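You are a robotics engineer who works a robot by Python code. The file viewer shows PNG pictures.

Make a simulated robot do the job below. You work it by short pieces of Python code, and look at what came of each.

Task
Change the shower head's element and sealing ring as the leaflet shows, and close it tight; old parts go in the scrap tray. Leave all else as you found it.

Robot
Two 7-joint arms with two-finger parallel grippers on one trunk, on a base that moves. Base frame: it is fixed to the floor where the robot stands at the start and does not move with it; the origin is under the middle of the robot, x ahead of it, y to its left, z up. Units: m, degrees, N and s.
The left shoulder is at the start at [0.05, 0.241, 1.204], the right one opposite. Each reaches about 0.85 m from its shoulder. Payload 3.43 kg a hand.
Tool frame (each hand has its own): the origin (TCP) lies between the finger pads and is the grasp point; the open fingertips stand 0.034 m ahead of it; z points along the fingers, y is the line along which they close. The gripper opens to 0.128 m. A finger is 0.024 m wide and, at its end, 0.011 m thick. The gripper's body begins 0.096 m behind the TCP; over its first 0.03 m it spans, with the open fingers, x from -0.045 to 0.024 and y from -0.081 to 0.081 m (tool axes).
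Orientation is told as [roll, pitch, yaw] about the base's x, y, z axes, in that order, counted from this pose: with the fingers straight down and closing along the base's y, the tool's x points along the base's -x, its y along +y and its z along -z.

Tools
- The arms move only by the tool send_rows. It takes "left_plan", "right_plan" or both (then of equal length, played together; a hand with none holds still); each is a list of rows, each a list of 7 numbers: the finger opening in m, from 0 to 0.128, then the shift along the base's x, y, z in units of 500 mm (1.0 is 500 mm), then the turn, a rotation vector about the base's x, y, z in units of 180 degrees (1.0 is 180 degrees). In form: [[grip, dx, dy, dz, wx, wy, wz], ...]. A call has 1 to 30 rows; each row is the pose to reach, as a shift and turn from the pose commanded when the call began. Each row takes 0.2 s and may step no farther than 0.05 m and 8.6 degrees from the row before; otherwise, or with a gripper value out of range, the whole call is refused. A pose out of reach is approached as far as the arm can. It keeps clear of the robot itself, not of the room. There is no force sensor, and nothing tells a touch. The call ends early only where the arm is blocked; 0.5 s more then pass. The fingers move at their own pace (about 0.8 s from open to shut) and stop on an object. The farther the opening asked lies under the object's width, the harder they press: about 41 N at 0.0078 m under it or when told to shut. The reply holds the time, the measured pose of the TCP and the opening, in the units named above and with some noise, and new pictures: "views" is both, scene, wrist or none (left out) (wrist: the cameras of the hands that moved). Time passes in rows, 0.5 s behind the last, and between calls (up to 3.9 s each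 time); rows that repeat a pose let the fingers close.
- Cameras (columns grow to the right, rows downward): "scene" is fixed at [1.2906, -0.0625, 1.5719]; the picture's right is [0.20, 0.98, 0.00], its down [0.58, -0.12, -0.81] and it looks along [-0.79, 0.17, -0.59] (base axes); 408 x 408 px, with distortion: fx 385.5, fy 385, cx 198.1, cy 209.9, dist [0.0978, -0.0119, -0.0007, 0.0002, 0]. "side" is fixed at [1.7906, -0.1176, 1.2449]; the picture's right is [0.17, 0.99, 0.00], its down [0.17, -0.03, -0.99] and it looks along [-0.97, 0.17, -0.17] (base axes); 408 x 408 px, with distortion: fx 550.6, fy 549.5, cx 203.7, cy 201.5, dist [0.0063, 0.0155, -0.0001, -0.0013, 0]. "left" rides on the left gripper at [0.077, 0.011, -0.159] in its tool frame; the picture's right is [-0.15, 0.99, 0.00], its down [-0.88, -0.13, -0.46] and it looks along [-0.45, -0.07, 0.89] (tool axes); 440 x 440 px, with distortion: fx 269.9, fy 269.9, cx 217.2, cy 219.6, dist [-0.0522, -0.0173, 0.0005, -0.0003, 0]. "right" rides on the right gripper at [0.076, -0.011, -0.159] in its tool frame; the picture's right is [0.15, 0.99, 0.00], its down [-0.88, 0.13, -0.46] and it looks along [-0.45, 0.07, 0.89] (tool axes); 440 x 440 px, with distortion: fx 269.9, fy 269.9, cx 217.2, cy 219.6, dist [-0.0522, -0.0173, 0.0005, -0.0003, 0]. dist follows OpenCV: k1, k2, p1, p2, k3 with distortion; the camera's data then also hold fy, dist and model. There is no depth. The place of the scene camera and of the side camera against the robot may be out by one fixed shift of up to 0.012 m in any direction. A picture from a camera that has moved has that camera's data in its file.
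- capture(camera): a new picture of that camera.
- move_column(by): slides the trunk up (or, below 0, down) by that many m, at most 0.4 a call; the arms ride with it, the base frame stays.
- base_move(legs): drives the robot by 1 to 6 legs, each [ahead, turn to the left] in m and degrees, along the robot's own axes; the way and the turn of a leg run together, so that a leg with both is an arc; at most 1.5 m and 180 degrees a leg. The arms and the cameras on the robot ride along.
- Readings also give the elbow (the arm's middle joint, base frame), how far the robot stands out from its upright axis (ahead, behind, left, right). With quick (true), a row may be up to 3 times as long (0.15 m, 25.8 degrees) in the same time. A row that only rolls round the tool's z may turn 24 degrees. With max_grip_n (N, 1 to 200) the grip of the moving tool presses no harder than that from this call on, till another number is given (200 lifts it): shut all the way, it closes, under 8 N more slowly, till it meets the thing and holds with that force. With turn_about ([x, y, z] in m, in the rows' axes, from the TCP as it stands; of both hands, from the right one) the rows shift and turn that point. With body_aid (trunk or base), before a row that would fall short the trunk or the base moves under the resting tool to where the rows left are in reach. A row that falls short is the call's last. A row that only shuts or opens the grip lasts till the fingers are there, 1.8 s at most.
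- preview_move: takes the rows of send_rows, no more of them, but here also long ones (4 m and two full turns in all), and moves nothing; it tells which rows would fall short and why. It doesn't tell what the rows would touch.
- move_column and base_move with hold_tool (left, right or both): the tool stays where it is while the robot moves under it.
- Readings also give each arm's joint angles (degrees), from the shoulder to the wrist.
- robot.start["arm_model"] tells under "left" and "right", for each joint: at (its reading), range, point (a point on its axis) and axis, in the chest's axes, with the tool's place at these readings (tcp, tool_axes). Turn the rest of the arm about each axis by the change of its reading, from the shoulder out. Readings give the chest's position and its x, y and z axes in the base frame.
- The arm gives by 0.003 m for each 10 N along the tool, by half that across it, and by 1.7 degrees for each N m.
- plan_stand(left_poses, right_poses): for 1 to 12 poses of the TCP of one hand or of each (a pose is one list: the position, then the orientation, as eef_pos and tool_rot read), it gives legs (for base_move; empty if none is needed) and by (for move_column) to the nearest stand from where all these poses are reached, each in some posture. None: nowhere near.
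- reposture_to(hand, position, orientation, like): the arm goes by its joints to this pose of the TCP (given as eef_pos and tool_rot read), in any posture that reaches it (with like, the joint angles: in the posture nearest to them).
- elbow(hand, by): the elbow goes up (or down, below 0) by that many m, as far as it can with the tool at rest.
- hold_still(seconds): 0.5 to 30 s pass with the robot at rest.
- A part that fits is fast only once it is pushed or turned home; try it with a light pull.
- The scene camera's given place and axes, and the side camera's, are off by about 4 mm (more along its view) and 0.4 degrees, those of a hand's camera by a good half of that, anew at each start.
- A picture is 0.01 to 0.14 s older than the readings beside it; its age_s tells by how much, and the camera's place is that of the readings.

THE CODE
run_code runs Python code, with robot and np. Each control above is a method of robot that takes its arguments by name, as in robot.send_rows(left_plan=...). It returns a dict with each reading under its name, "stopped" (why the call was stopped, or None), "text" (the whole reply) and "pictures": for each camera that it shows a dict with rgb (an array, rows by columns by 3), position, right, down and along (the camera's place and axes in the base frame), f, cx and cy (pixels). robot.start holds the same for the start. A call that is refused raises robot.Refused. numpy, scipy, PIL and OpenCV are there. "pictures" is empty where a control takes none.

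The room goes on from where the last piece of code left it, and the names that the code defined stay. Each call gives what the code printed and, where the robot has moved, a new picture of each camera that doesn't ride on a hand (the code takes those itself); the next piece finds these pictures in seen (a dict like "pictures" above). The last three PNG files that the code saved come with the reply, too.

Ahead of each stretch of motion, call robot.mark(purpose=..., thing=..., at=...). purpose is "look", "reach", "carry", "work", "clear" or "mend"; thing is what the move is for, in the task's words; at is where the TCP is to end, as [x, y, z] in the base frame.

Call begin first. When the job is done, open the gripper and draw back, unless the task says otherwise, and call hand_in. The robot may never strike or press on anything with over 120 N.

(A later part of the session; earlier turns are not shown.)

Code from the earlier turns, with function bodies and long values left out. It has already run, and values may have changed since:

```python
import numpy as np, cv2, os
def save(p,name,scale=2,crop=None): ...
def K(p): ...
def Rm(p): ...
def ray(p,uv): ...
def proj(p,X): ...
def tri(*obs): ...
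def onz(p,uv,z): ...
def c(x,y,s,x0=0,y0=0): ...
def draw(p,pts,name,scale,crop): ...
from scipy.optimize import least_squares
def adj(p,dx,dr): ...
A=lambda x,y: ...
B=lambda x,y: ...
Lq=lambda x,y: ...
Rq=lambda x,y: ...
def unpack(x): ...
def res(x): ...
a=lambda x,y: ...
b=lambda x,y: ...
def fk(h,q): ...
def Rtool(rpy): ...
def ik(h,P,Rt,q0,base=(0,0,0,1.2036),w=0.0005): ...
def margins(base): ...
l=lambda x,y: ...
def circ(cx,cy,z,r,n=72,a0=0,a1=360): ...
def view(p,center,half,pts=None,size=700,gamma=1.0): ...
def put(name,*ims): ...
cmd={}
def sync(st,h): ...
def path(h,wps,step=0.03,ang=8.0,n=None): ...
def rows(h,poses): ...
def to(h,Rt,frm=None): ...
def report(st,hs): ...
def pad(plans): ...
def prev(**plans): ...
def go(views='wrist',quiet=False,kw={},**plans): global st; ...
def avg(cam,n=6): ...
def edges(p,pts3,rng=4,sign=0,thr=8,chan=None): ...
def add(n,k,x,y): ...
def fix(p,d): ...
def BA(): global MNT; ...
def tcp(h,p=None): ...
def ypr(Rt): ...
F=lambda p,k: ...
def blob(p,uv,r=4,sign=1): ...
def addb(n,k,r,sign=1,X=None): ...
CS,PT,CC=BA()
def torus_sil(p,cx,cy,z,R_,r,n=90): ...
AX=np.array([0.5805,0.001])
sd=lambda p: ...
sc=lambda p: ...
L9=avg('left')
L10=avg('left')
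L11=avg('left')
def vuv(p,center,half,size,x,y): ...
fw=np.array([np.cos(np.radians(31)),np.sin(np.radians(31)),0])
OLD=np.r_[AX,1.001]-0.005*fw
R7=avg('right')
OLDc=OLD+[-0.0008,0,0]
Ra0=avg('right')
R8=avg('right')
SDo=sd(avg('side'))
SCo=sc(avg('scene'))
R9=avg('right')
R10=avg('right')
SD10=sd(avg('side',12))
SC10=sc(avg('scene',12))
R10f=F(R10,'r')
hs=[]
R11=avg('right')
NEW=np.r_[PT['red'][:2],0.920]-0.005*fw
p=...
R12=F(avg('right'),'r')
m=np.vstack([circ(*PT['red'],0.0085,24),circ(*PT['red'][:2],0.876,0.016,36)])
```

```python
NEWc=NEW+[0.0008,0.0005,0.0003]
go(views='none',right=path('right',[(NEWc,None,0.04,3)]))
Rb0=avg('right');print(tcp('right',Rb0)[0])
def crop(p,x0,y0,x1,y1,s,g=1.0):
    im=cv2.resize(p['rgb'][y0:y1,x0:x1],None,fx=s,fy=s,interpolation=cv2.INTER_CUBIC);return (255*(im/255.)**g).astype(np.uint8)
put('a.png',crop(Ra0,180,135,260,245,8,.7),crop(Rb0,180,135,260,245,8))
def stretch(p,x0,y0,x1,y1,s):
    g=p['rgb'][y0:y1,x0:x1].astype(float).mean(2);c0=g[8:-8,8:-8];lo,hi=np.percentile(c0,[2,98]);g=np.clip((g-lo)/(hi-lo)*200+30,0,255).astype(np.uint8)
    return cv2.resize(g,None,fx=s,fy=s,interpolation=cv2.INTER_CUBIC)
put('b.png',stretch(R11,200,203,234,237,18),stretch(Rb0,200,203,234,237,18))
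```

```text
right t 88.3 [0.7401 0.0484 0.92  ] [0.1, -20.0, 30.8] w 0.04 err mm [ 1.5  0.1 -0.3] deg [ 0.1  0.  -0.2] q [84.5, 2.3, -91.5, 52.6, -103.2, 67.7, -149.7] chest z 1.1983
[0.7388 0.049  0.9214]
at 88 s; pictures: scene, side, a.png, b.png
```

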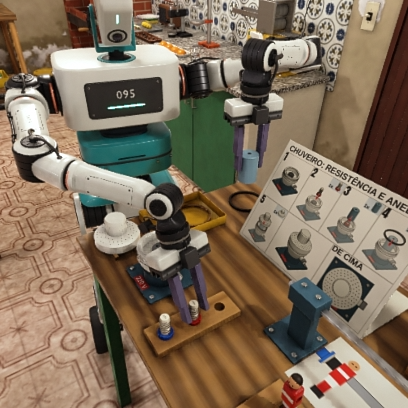

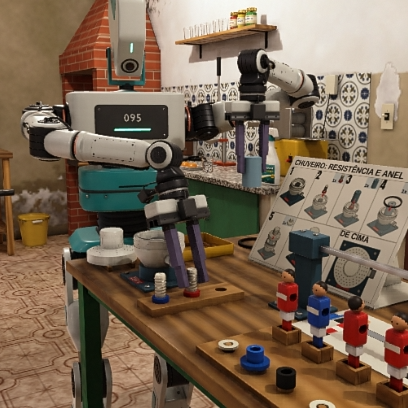

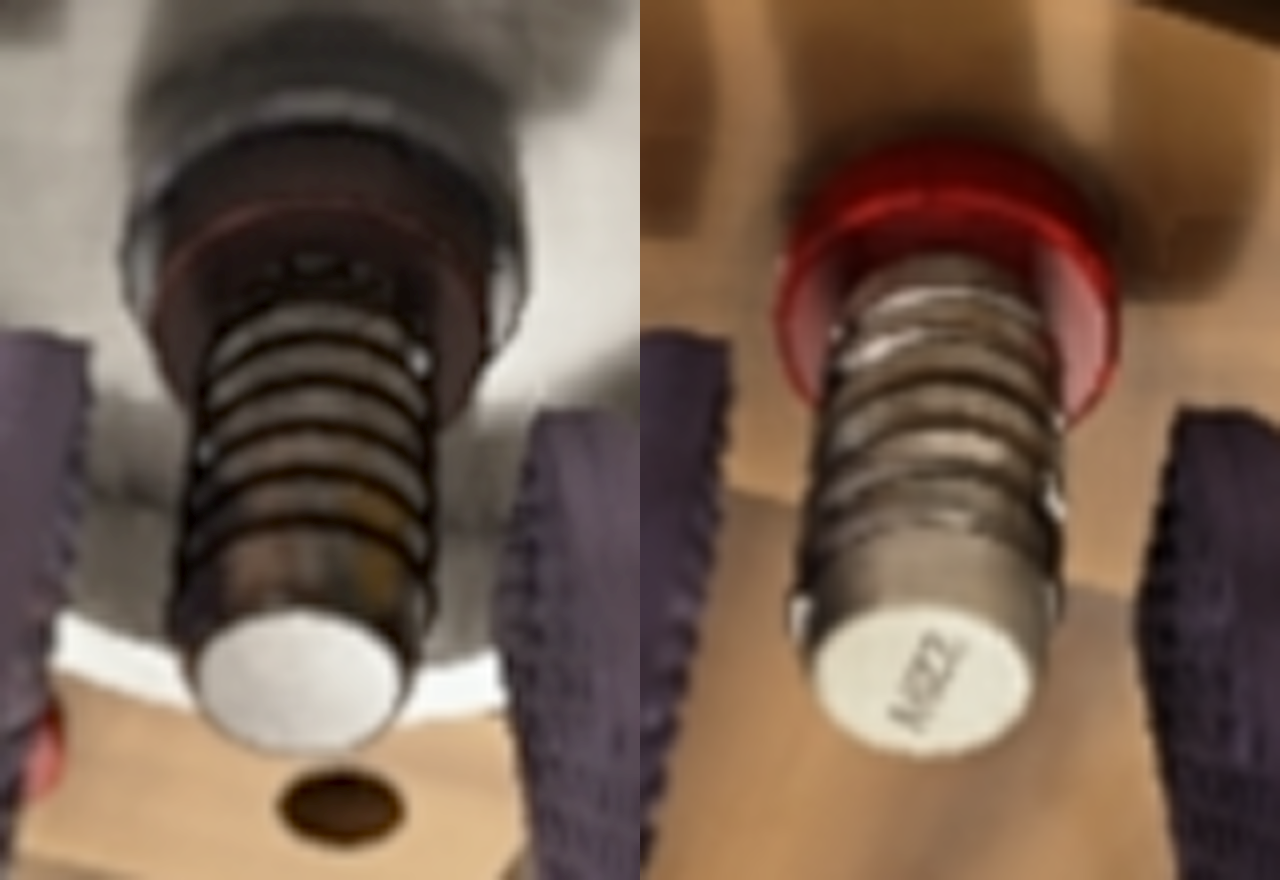

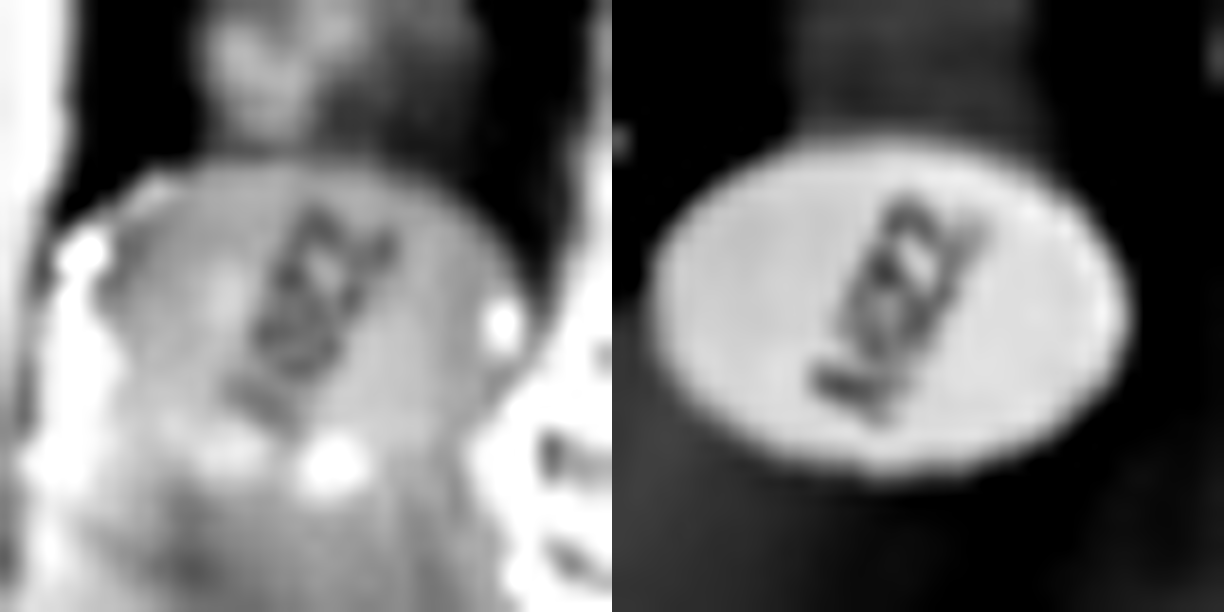

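```python
NEWc=NEWc+0.0007*np.array([fw[1],-fw[0],0])
go(views='none',right=path('right',[(NEWc,None,0.03,1),(None,None,0.0,1)]))
Rb1=avg('right')
robot.mark(purpose='carry',thing="new element",at=list(OLD+[0,0,0.02]))
go(right=path('right',[(NEWc+[0,0,0.025],None,None,2),(NEWc+[0,0,0.07],None,None,2),([0.715,0.041,1.04],None,None,2),([0.62,0.012,1.058],None,None,3),(OLDc+[0,0,0.055],None,None,2)]))
R13=avg('right');SD13=sd(avg('side',12));SC13=sc(avg('scene',12));print(tcp('right',R13)[0])
put('a.png',crop(R10,170,90,270,245,6,.7),crop(R13,170,90,270,245,6))
put('b.png',view(SD10,[*AX,0.99],25,None,700,0.6),view(SD13,[*AX,0.99],25,None,700,0.8))
put('c.png',view(SC10,[*AX,0.975],28,None,700,0.6),view(SC13,[*AX,0.975],28,None,700,0.8))
```

```text
right t 89.5 [0.7405 0.0479 0.92  ] [0.0, -20.0, 30.8] w 0.0191 err mm [ 1.5  0.2 -0.3] deg [ 0.  -0.  -0.2] q [84.6, 2.3, -91.5, 52.6, -103.2, 67.7, -149.8] chest z 1.1983
right t 92.2 [ 0.5764 -0.0041  1.0569] [0.0, -20.0, 30.9] w 0.0191 err mm [ 1.  -2.5  0.9] deg [ 0.  -0.  -0.1] q [99.0, 21.8, -85.4, 104.2, -97.4, 85.6, -119.5] chest z 1.1983
[ 0.5765 -0.0042  1.0566]
at 92 s; pictures: scene, side, a.png, b.png, c.png
```

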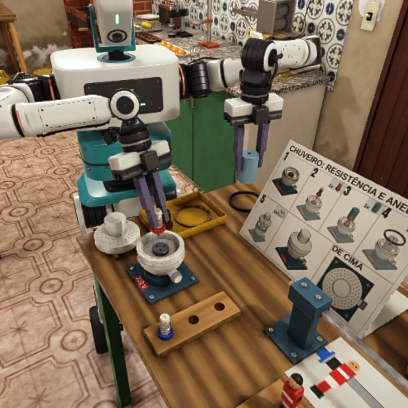

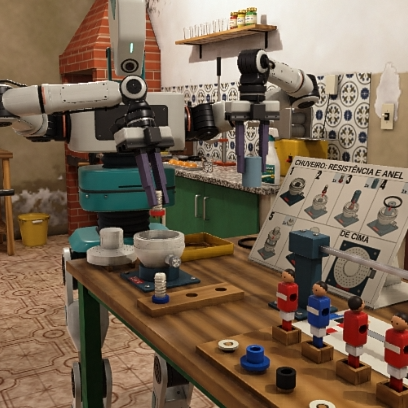

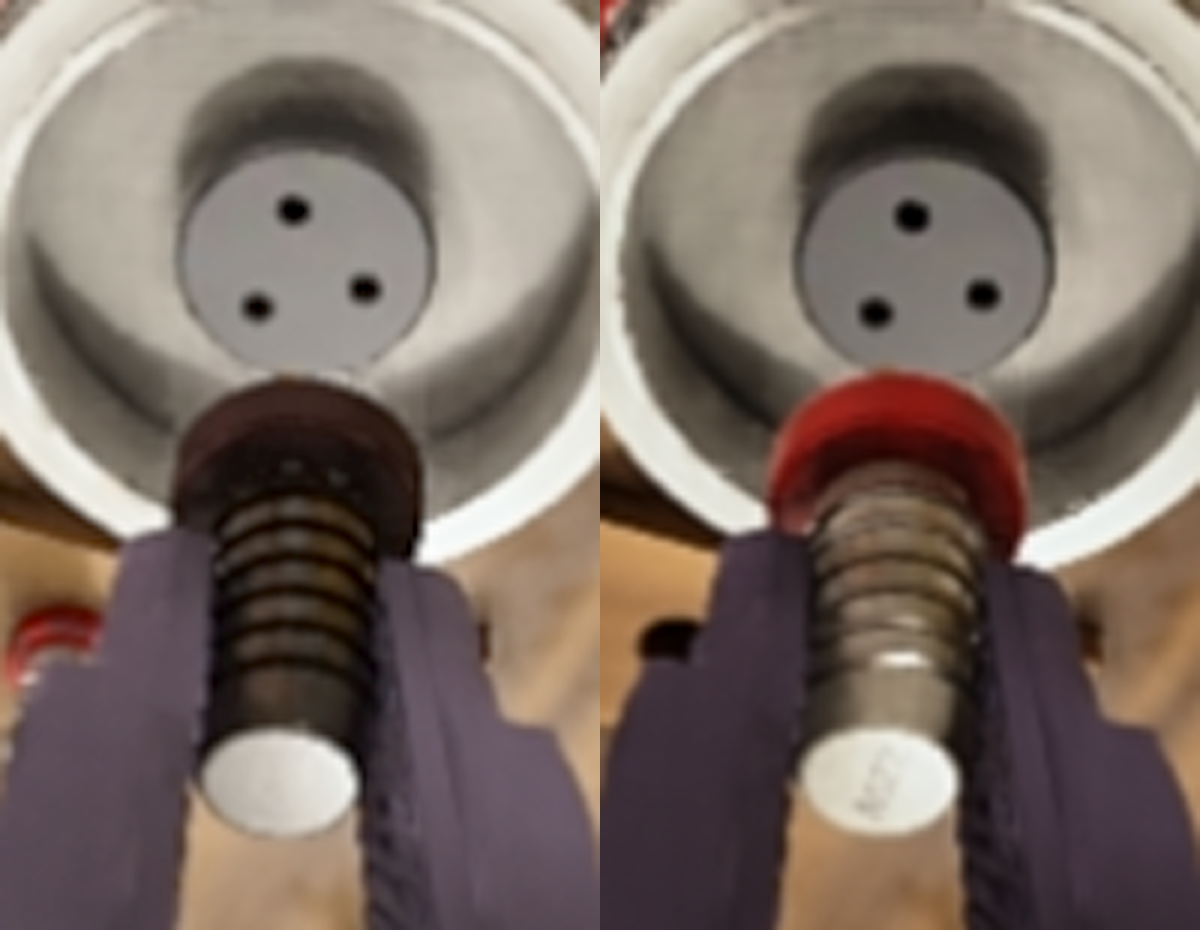

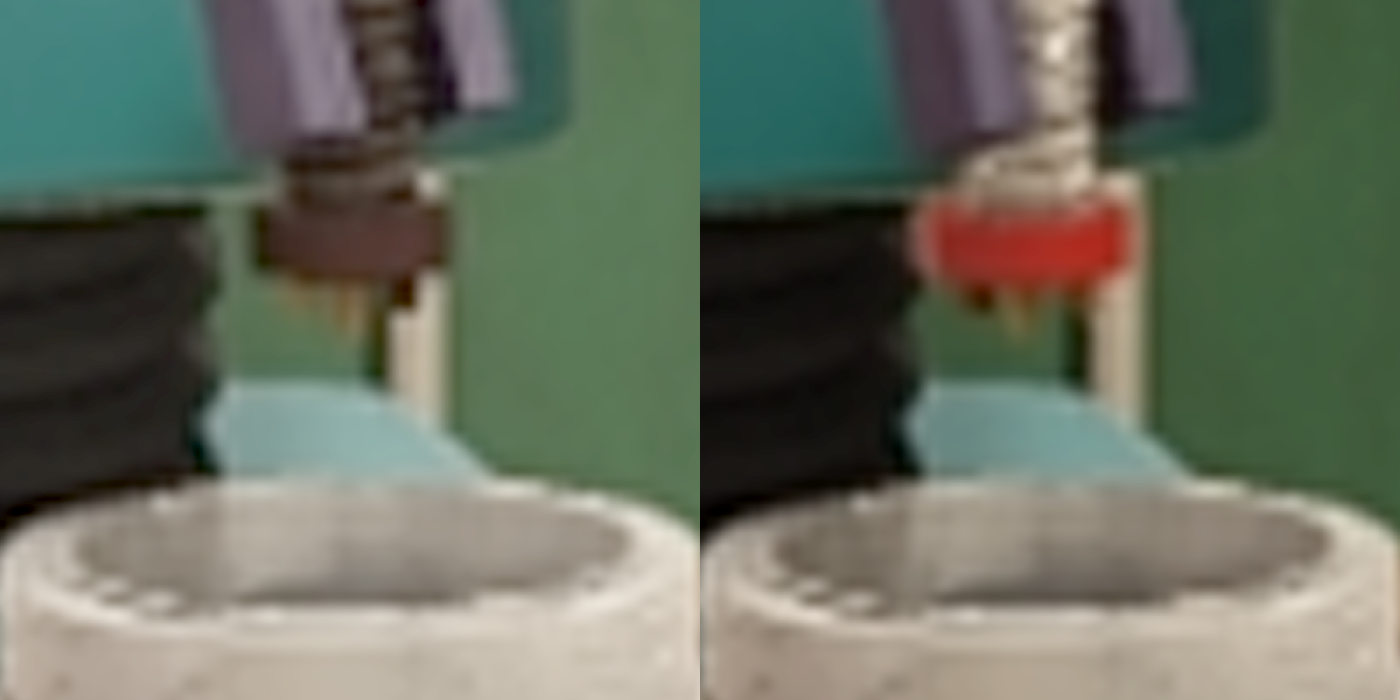

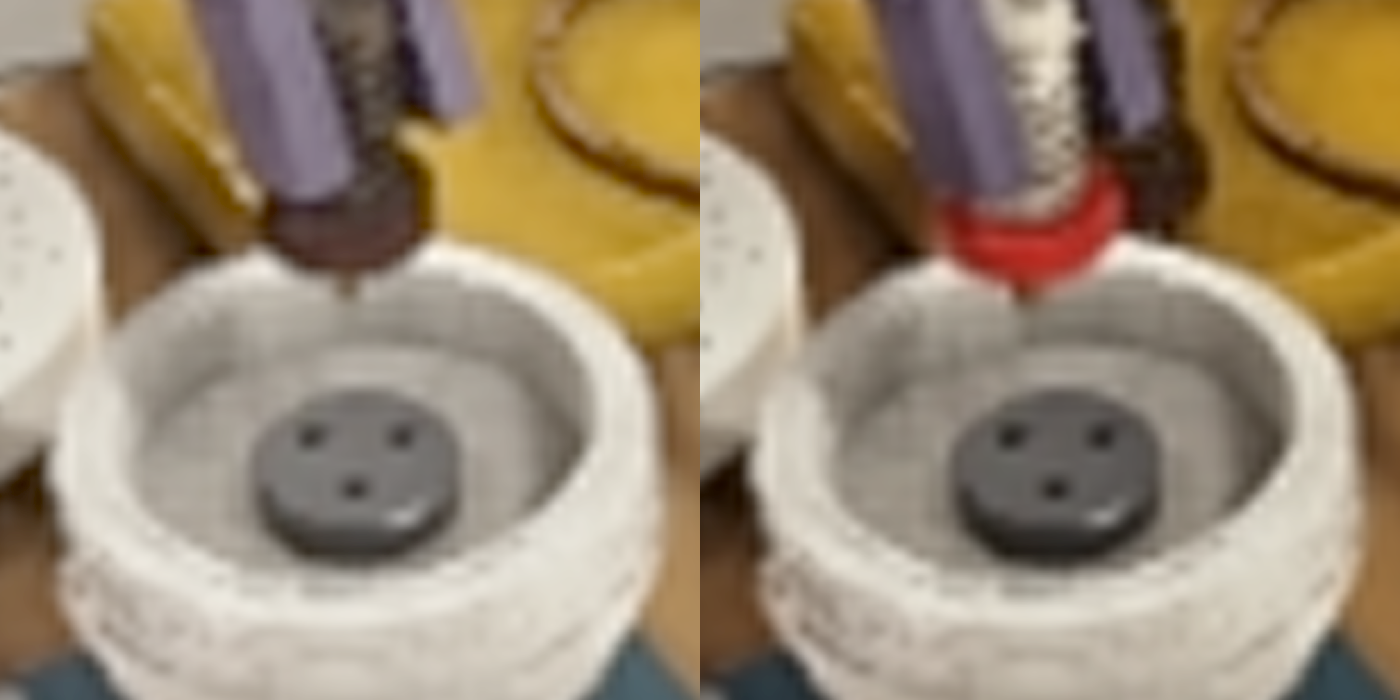

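```python
go(right=path('right',[(OLDc+[0.0,0.002,0.016],None,None,3)]))
R14=avg('right')
def rimfit(p,h,r0=0.0575,z=0.9555,fixr=None,a0=0,a1=360,sign=-1,show=False,cen=None):
    q=F(p,h[0]);cen=AX if cen is None else cen
    e=edges(q,circ(*cen,z,r0,120,a0,a1),rng=4,sign=sign,thr=12)
    n=cv2.undistortPoints(e.reshape(-1,1,2),K(q),np.array(q['dist'],float))[:,0];d=np.c_[n,np.ones(len(n))]@Rm(q);o=q['position']
    def f(x):
        zz,rr=(z,x[2]) if fixr is None else (x[2],fixr)
        P=o+d*((zz-o[2])/d[:,2])[:,None];return (np.hypot(P[:,0]-x[0],P[:,1]-x[1])-rr)*1000
    s=least_squares(f,[*cen,r0 if fixr is None else z],loss='cauchy',f_scale=.3)
    return s.x,np.median(np.abs(s.fun)).round(2),len(e),e
for nm,p in [('R8',R8),('R9',R9),('R10',R10),('R13',R13),('R14',R14)]:
    x,md,n,e=rimfit(p,'right',0.0565);x2,md2,n,e=rimfit(p,'right',0.0565,fixr=0.0565);P=tcp('right',p)[0]
    print(nm,x,md,n,'tcp rel',((P[:2]-x[:2])*1000).round(1),P[2].round(4),'|',((P-x2)*1000).round(1))
put('a.png',crop(R9,130,70,310,245,4,.7),crop(R14,130,70,310,245,4))
SD14=sd(avg('side',12));SC14=sc(avg('scene',12))
put('b.png',view(SD14,[*AX,0.96],25,None,700,0.8),view(SC14,[*AX,0.96],25,None,700,0.8))
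```

```text
right t 93.2 [0.5746 0.0014 1.017 ] [0.1, -20.0, 30.9] w 0.0191 err mm [-0.8  1.   0. ] deg [ 0.1  0.  -0.1] q [95.3, 21.4, -88.5, 105.5, -102.0, 82.5, -117.6] chest z 1.1983
R8 [0.5816 0.0008 0.0573] 0.12 94 tcp rel [-4.8 -3.6] 1.0022 | [-3.2 -2.5 44.2]
R9 [0.5818 0.0028 0.0575] 0.15 96 tcp rel [-4.5 -3.8] 1.0131 | [-2.6 -2.5 54.4]
R10 [0.5808 0.0013 0.0571] 0.14 112 tcp rel [-4.9 -2.1] 1.0571 | [-3.8 -1.3 99.3]
R13 [0.5806 0.0006 0.0571] 0.17 116 tcp rel [-4.  -4.9] 1.0566 | [-3.  -4.1 98.9]
R14 [0.5811 0.0014 0.0572] 0.13 96 tcp rel [-6.5 -1.1] 1.0169 | [-5.2 -0.2 59.2]
at 93 s; pictures: scene, side, a.png, b.png
```

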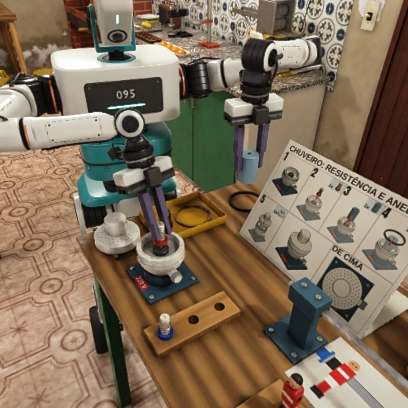

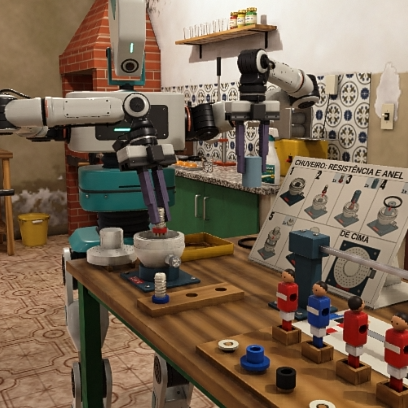

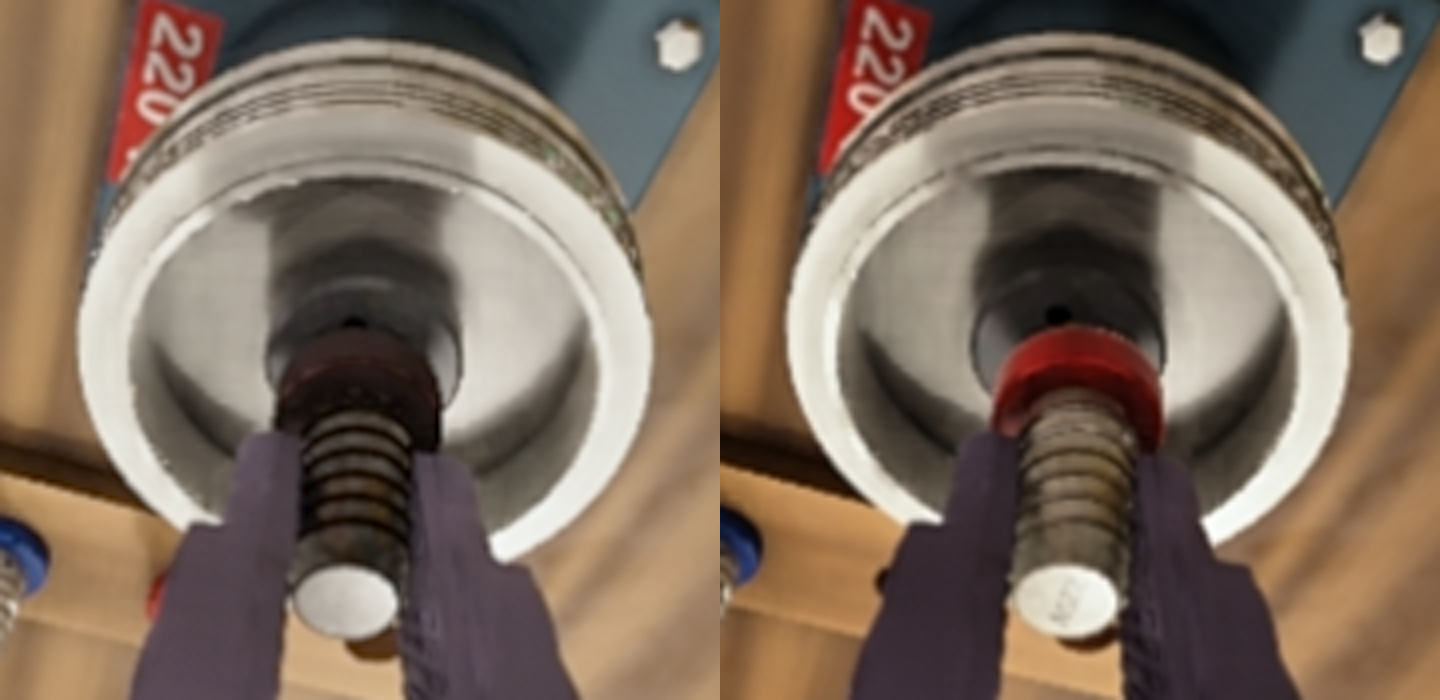

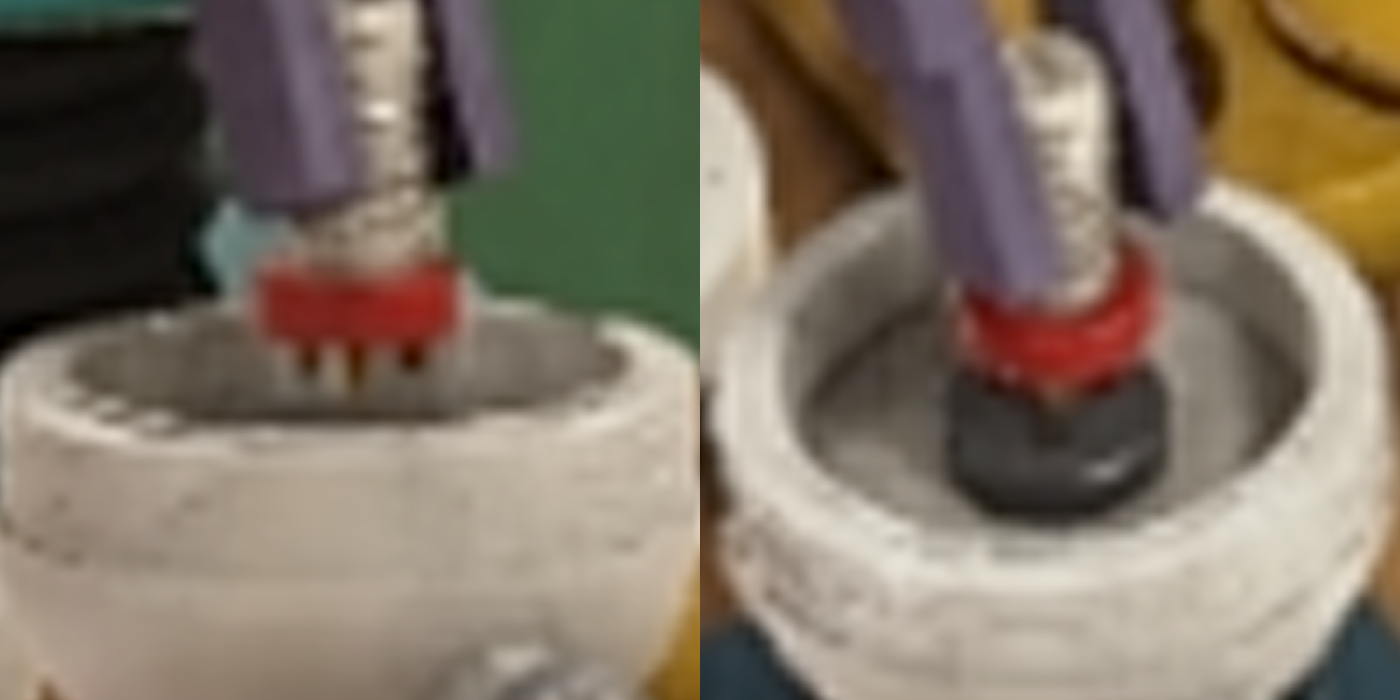

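```python
def rel(h,p=None):
    p=p or avg(h,3);x2,md2,n,e=rimfit(p,h,0.0565,fixr=0.0565);return (tcp(h,p)[0]-x2)*1000
REF=rel('right',R8);print(REF)
go(right=path('right',[(cmd['right'][0]+[0.0017,-0.0018,-0.002],None,None,2)]))
R15=avg('right');print(rel('right',R15)-REF)
put('a.png',crop(R9,130,70,310,245,4,.7),crop(R15,130,70,310,245,4))
SD14=sd(avg('side',12));SC14=sc(avg('scene',12))
put('b.png',view(SD14,[*AX,0.96],25,None,700,0.8),view(SC14,[*AX,0.96],25,None,700,0.8))
```

```text
[-3.241  -2.5037 44.2441]
right t 94.0 [ 0.5761 -0.0015  1.0134] [0.1, -20.0, 30.9] w 0.0191 err mm [-1.  -0.1 -1.6] deg [ 0.1  0.  -0.1] q [95.0, 21.7, -88.6, 105.4, -102.2, 82.2, -117.9] chest z 1.1983
[ 0.0181  0.5908 12.4375]
at 94 s; pictures: scene, side, a.png, b.png
```

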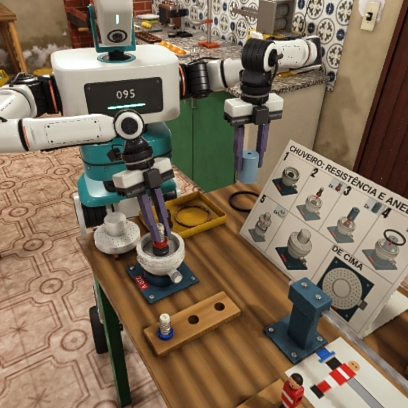

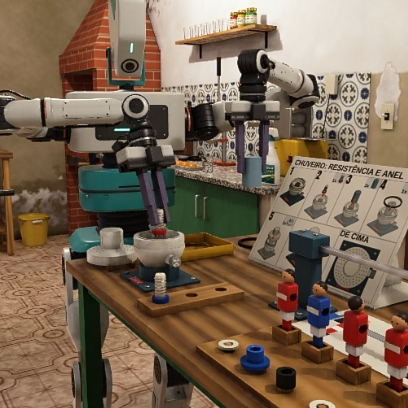

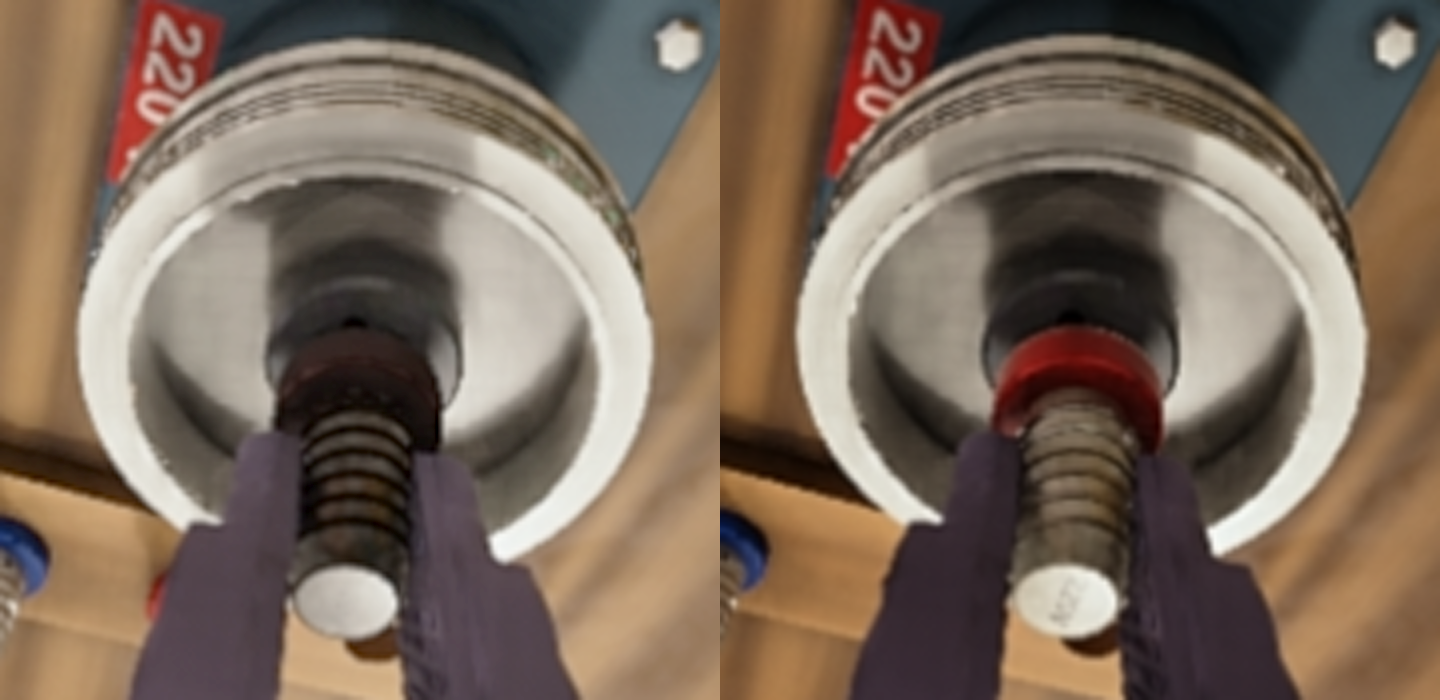

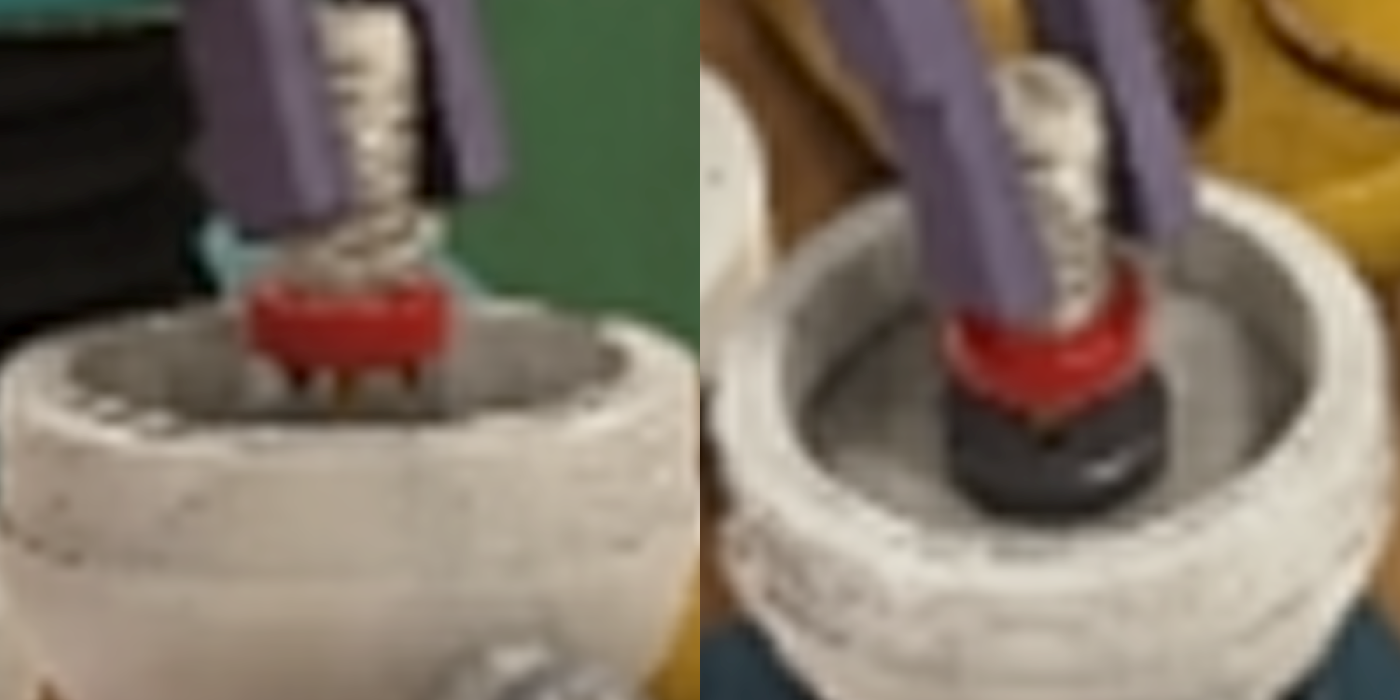

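```python
robot.mark(purpose='work',thing="new element",at=list(OLD))
go(right=path('right',[(cmd['right'][0]+[0.0,-0.0002,-0.008],None,None,3)]))
R16=avg('right');d=rel('right',R16)-REF;print(d)
if d[2]<6.5:
    go(right=path('right',[(cmd['right'][0]+[0.0,0,-0.008],None,None,3)]))
    R16=avg('right');print(rel('right',R16)-REF)
put('a.png',crop(R8,130,70,310,245,4,.7),crop(R16,130,70,310,245,4))
SD16=sd(avg('side',12));SC16=sc(avg('scene',12))
put('b.png',view(SDo,[*AX,0.96],25,None,700,0.8),view(SD16,[*AX,0.96],25,None,700,0.8))
put('c.png',view(SCo,[*AX,0.96],25,None,700,0.8),view(SC16,[*AX,0.96],25,None,700,0.8))
```

```text
right t 94.9 [ 0.5774 -0.0012  1.0077] [0.1, -20.0, 30.9] w 0.0191 err mm [0.3 0.4 0.7] deg [ 0.1  0.  -0.1] q [94.4, 21.8, -89.2, 105.5, -103.0, 81.7, -117.8] chest z 1.1983
[0.7861 0.0534 6.0329]
right t 95.6 [ 0.5776 -0.0014  1.001 ] [0.1, -20.2, 30.9] w 0.0191 err mm [0.5 0.2 2. ] deg [ 0.2 -0.1 -0.1] q [93.8, 21.9, -89.6, 105.7, -103.8, 81.1, -117.5] chest z 1.1984
[0.3212 0.0044 0.2328]
at 96 s; pictures: scene, side, a.png, b.png, c.png
```

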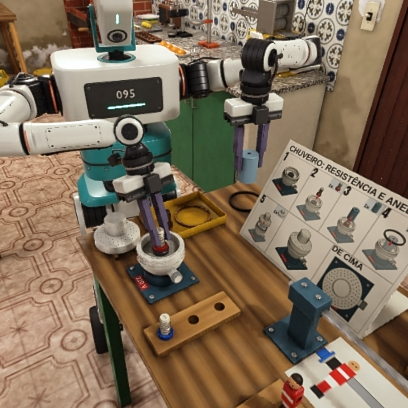

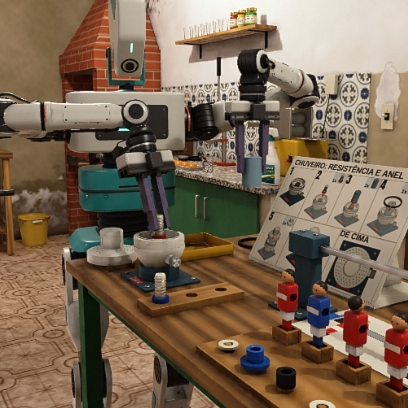

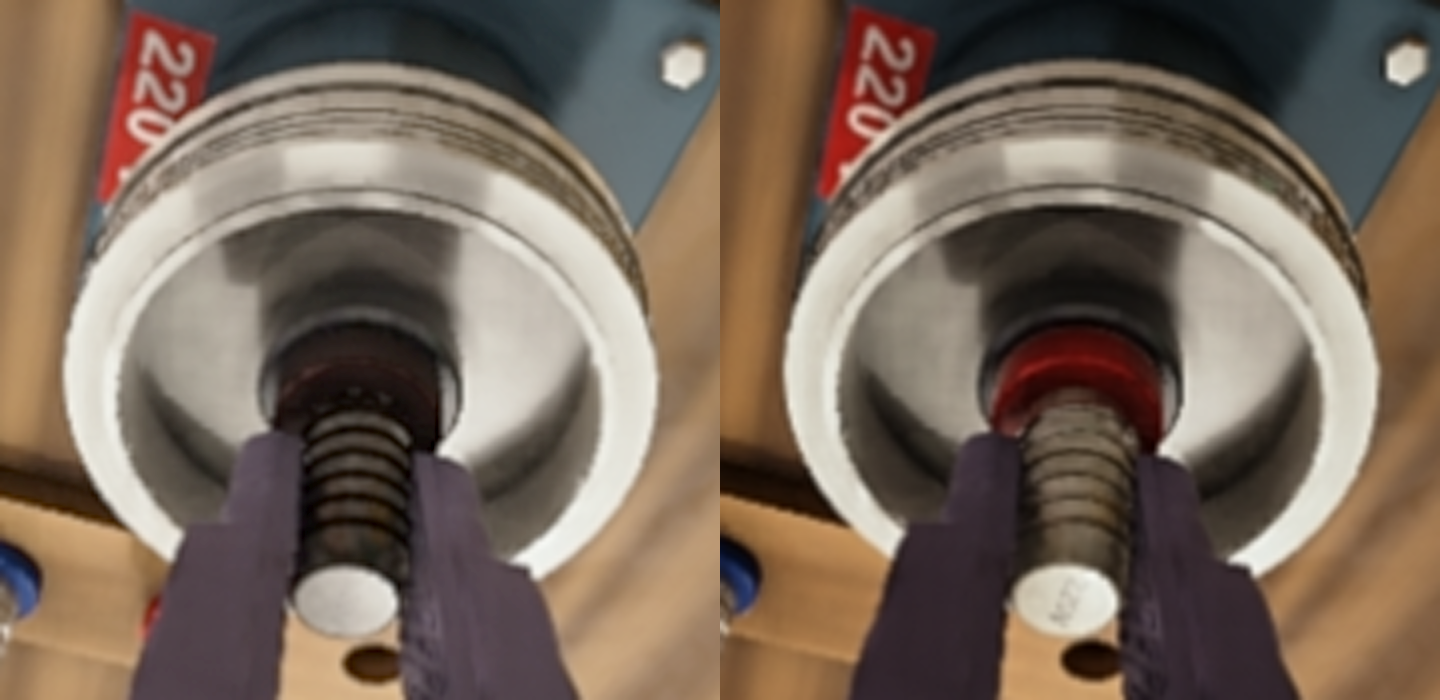

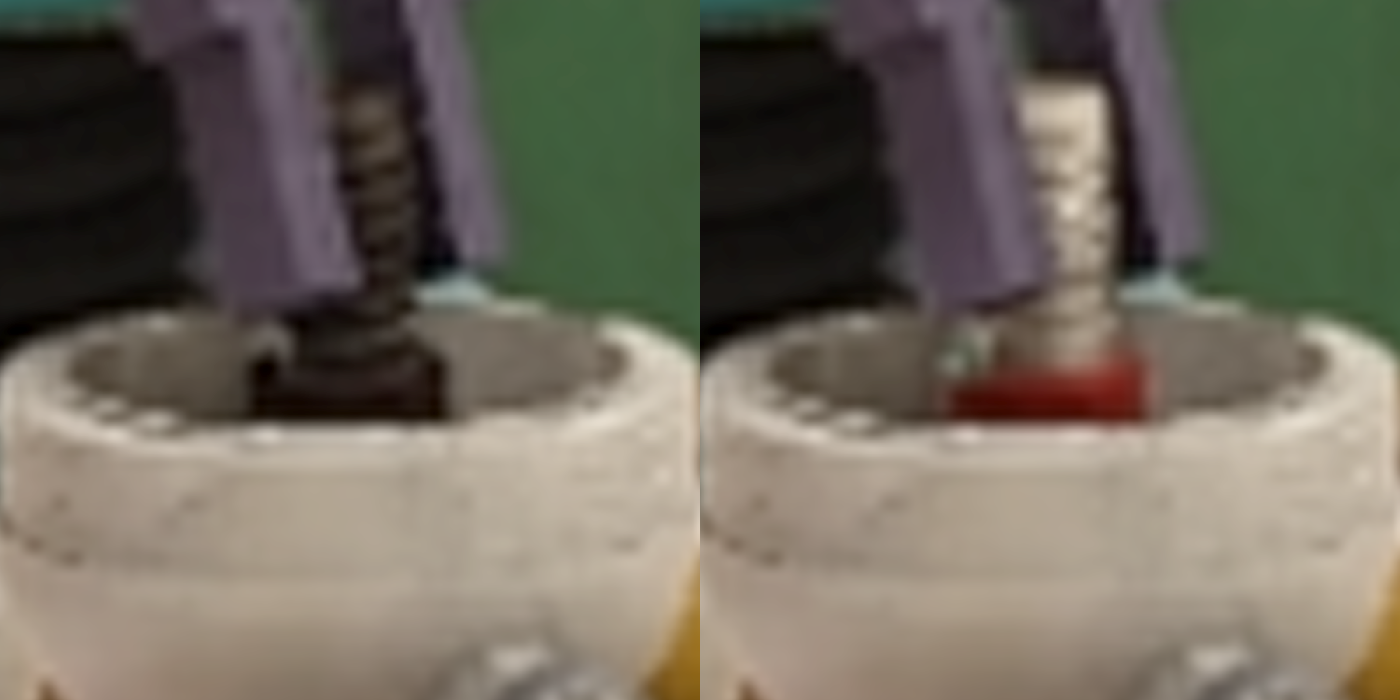

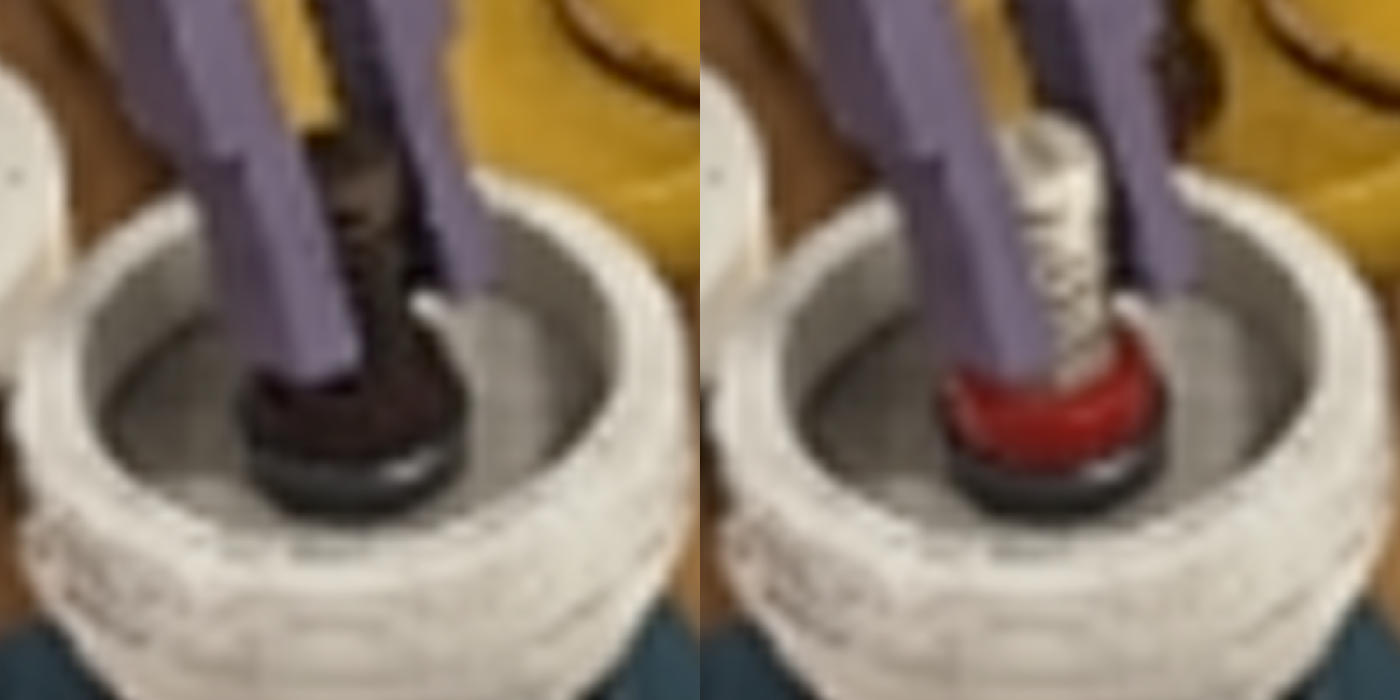

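```python
Pn=cmd['right'][0].copy()
go(right=path('right',[(Pn+[0,0,-0.005],None,None,2)]))
R17=avg('right');print(rel('right',R17)-REF)
go(right=path('right',[(Pn+[0,0,0.0040],None,None,3)]))
R18=avg('right');print(rel('right',R18)-REF)
put('a.png',crop(R16,160,100,280,245,4),crop(R17,160,100,280,245,4),crop(R18,160,100,280,245,4))
SD18=sd(avg('side',12));put('b.png',view(SD16,[*AX,0.96],25,None,700,0.8),view(SD18,[*AX,0.96],25,None,700,0.8))
```

```text
right t 96.2 [ 0.5776 -0.0014  1.001 ] [0.1, -20.2, 30.8] w 0.0191 err mm [0.5 0.2 7. ] deg [ 0.2 -0.1 -0.2] q [93.7, 21.8, -89.6, 105.5, -103.9, 81.1, -117.6] chest z 1.1983
[0.271  0.0018 0.1861]
right t 97.0 [ 0.5777 -0.0014  1.001 ] [0.1, -20.1, 30.9] w 0.0191 err mm [ 0.6  0.2 -2. ] deg [ 0.1 -0.  -0.1] q [93.8, 21.8, -89.6, 105.6, -103.6, 81.2, -117.6] chest z 1.1984
[0.3423 0.138  0.1783]
at 97 s; pictures: scene, side, a.png, b.png
```

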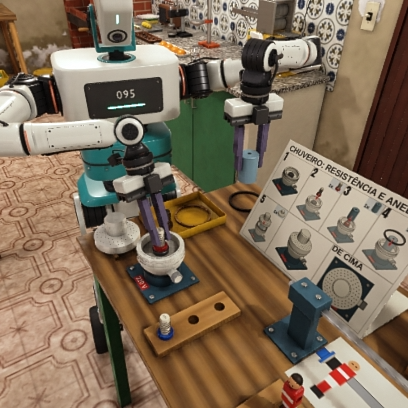

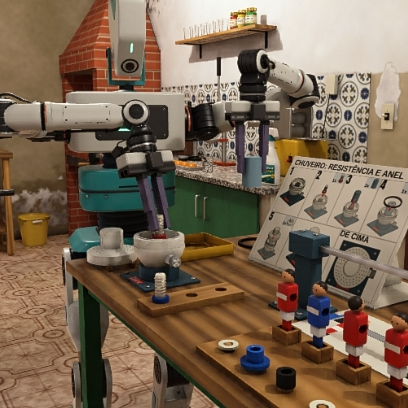

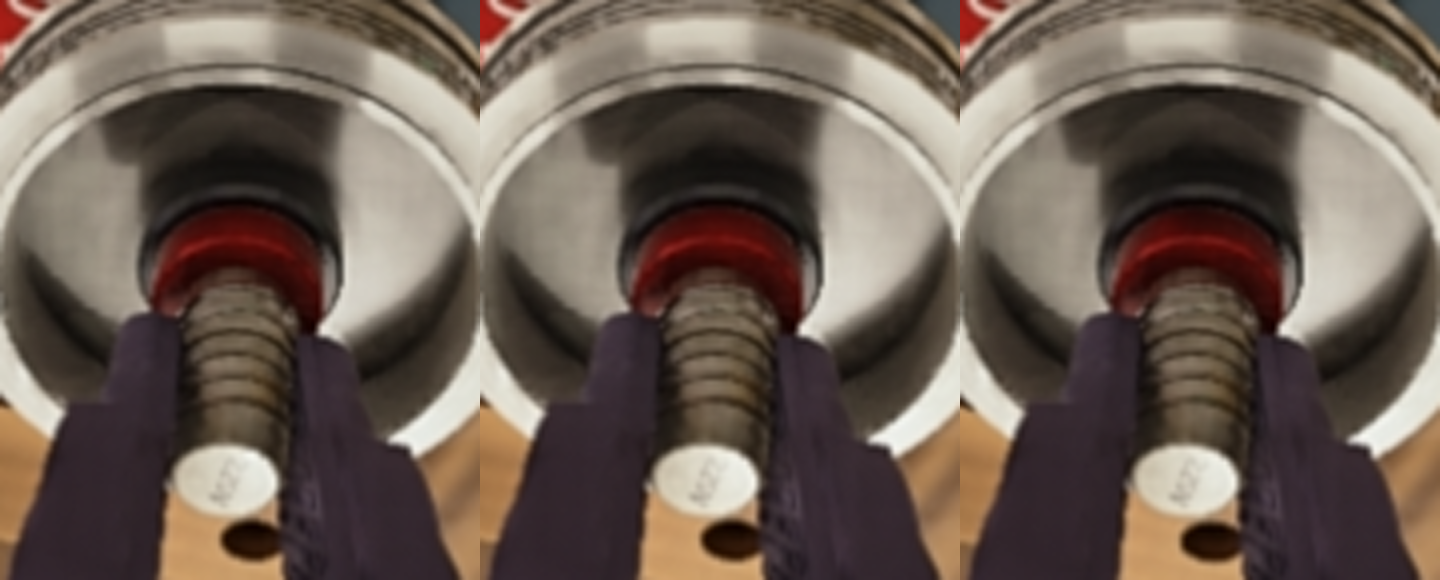

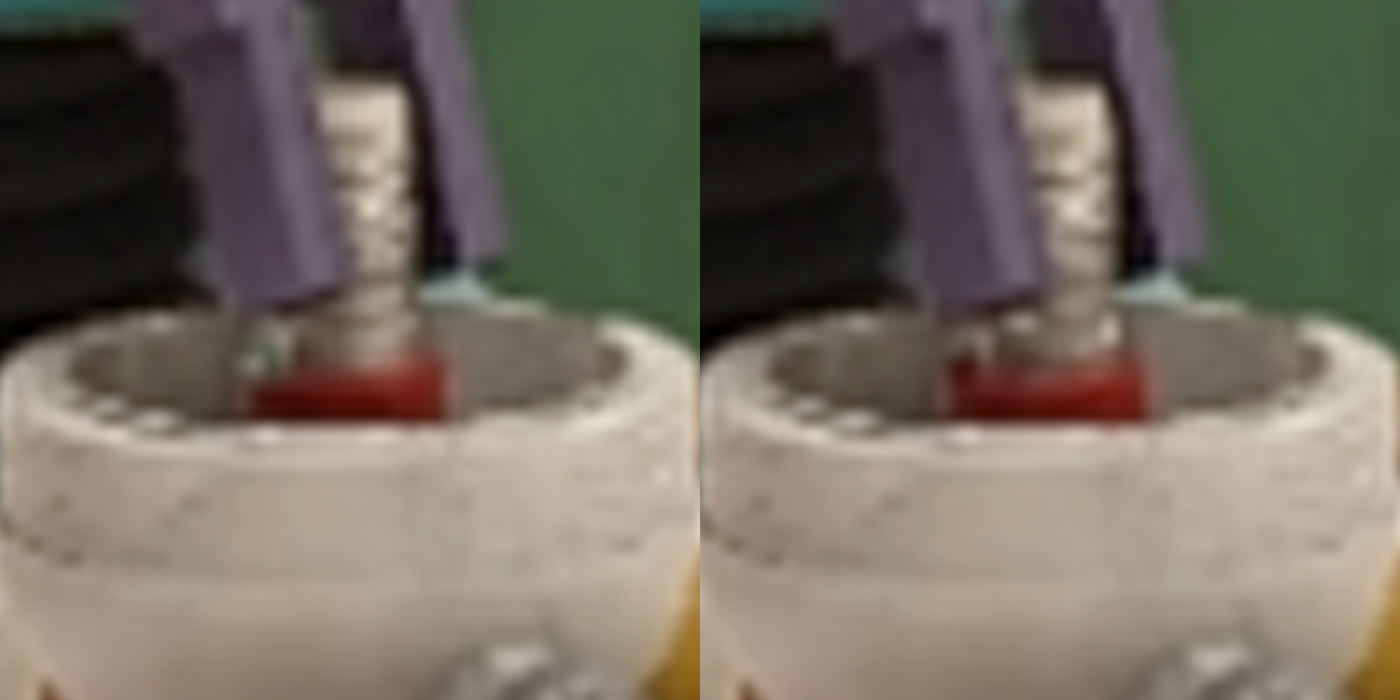

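```python
robot.mark(purpose='clear',thing="new element",at=[0.47,-0.19,1.04])
go(views='none',quiet=True,right=path('right',[(Pn+[0,0,0.002],None,0.0,1),(None,None,0.045,1),(Pn+[-0.008,-0.005,0.06],None,None,2)]))
SC19=sc(avg('scene'))
robot.mark(purpose='carry',thing="sleeve over the element",at=[0.5805,0.001,1.003])
rv=to('right',Rtool([0,0,55]))
pr=path('right',[([0.50,-0.14,1.06],rv*0.65,0.07,4),([0.465,-0.19,1.04],rv*0.35,0.085,3)])
pl=path('left',[([0.475,0.235,1.115],None,None,1),([0.56,0.05,1.112],None,None,5),([0.582,0.0005,1.10],None,None,2),([0.582,0.0005,1.085],None,None,1)])
prev(left=pl,right=pr)
go(left=pl,right=pr)
REFL=rel('left',L9);print(REFL,rel('left',L10)-REFL,rel('left',L11)-REFL)
L12=avg('left');print(rel('left',L12)-REFL)
put('a.png',view(SC19,[*AX,0.97],35,None,700),view(sd(avg('side')),[*AX,1.0],40,None,700))
put('b.png',crop(L9,130,90,310,270,4),crop(L12,130,90,310,270,4))
```

```text
every row is in reach
left t 100.9 [0.5806 0.0021 1.0848] [0.1, -0.1, 8.4] w 0.0468 err mm [-1.4  1.6 -0.2] deg [ 0.1 -0.2  0.2] q [110.5, 7.2, -96.4, 75.0, 110.5, -91.9, 67.2] chest z 1.1986
right t 100.9 [ 0.4654 -0.1895  1.0393] [-0.2, 0.0, 55.1] w 0.085 err mm [ 0.4  0.5 -0.7] deg [-0.1 -0.2  0.1] q [97.9, 50.6, -82.0, 128.8, -77.3, 97.9, -147.5] chest z 1.1986
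[ 0.7604  0.582  44.6832] [ 0.3517 -0.9213 11.937 ] [  1.8203  -0.4896 104.6824]
[ 2.2478  1.4543 80.2861]
at 101 s; pictures: scene, side, a.png, b.png
```

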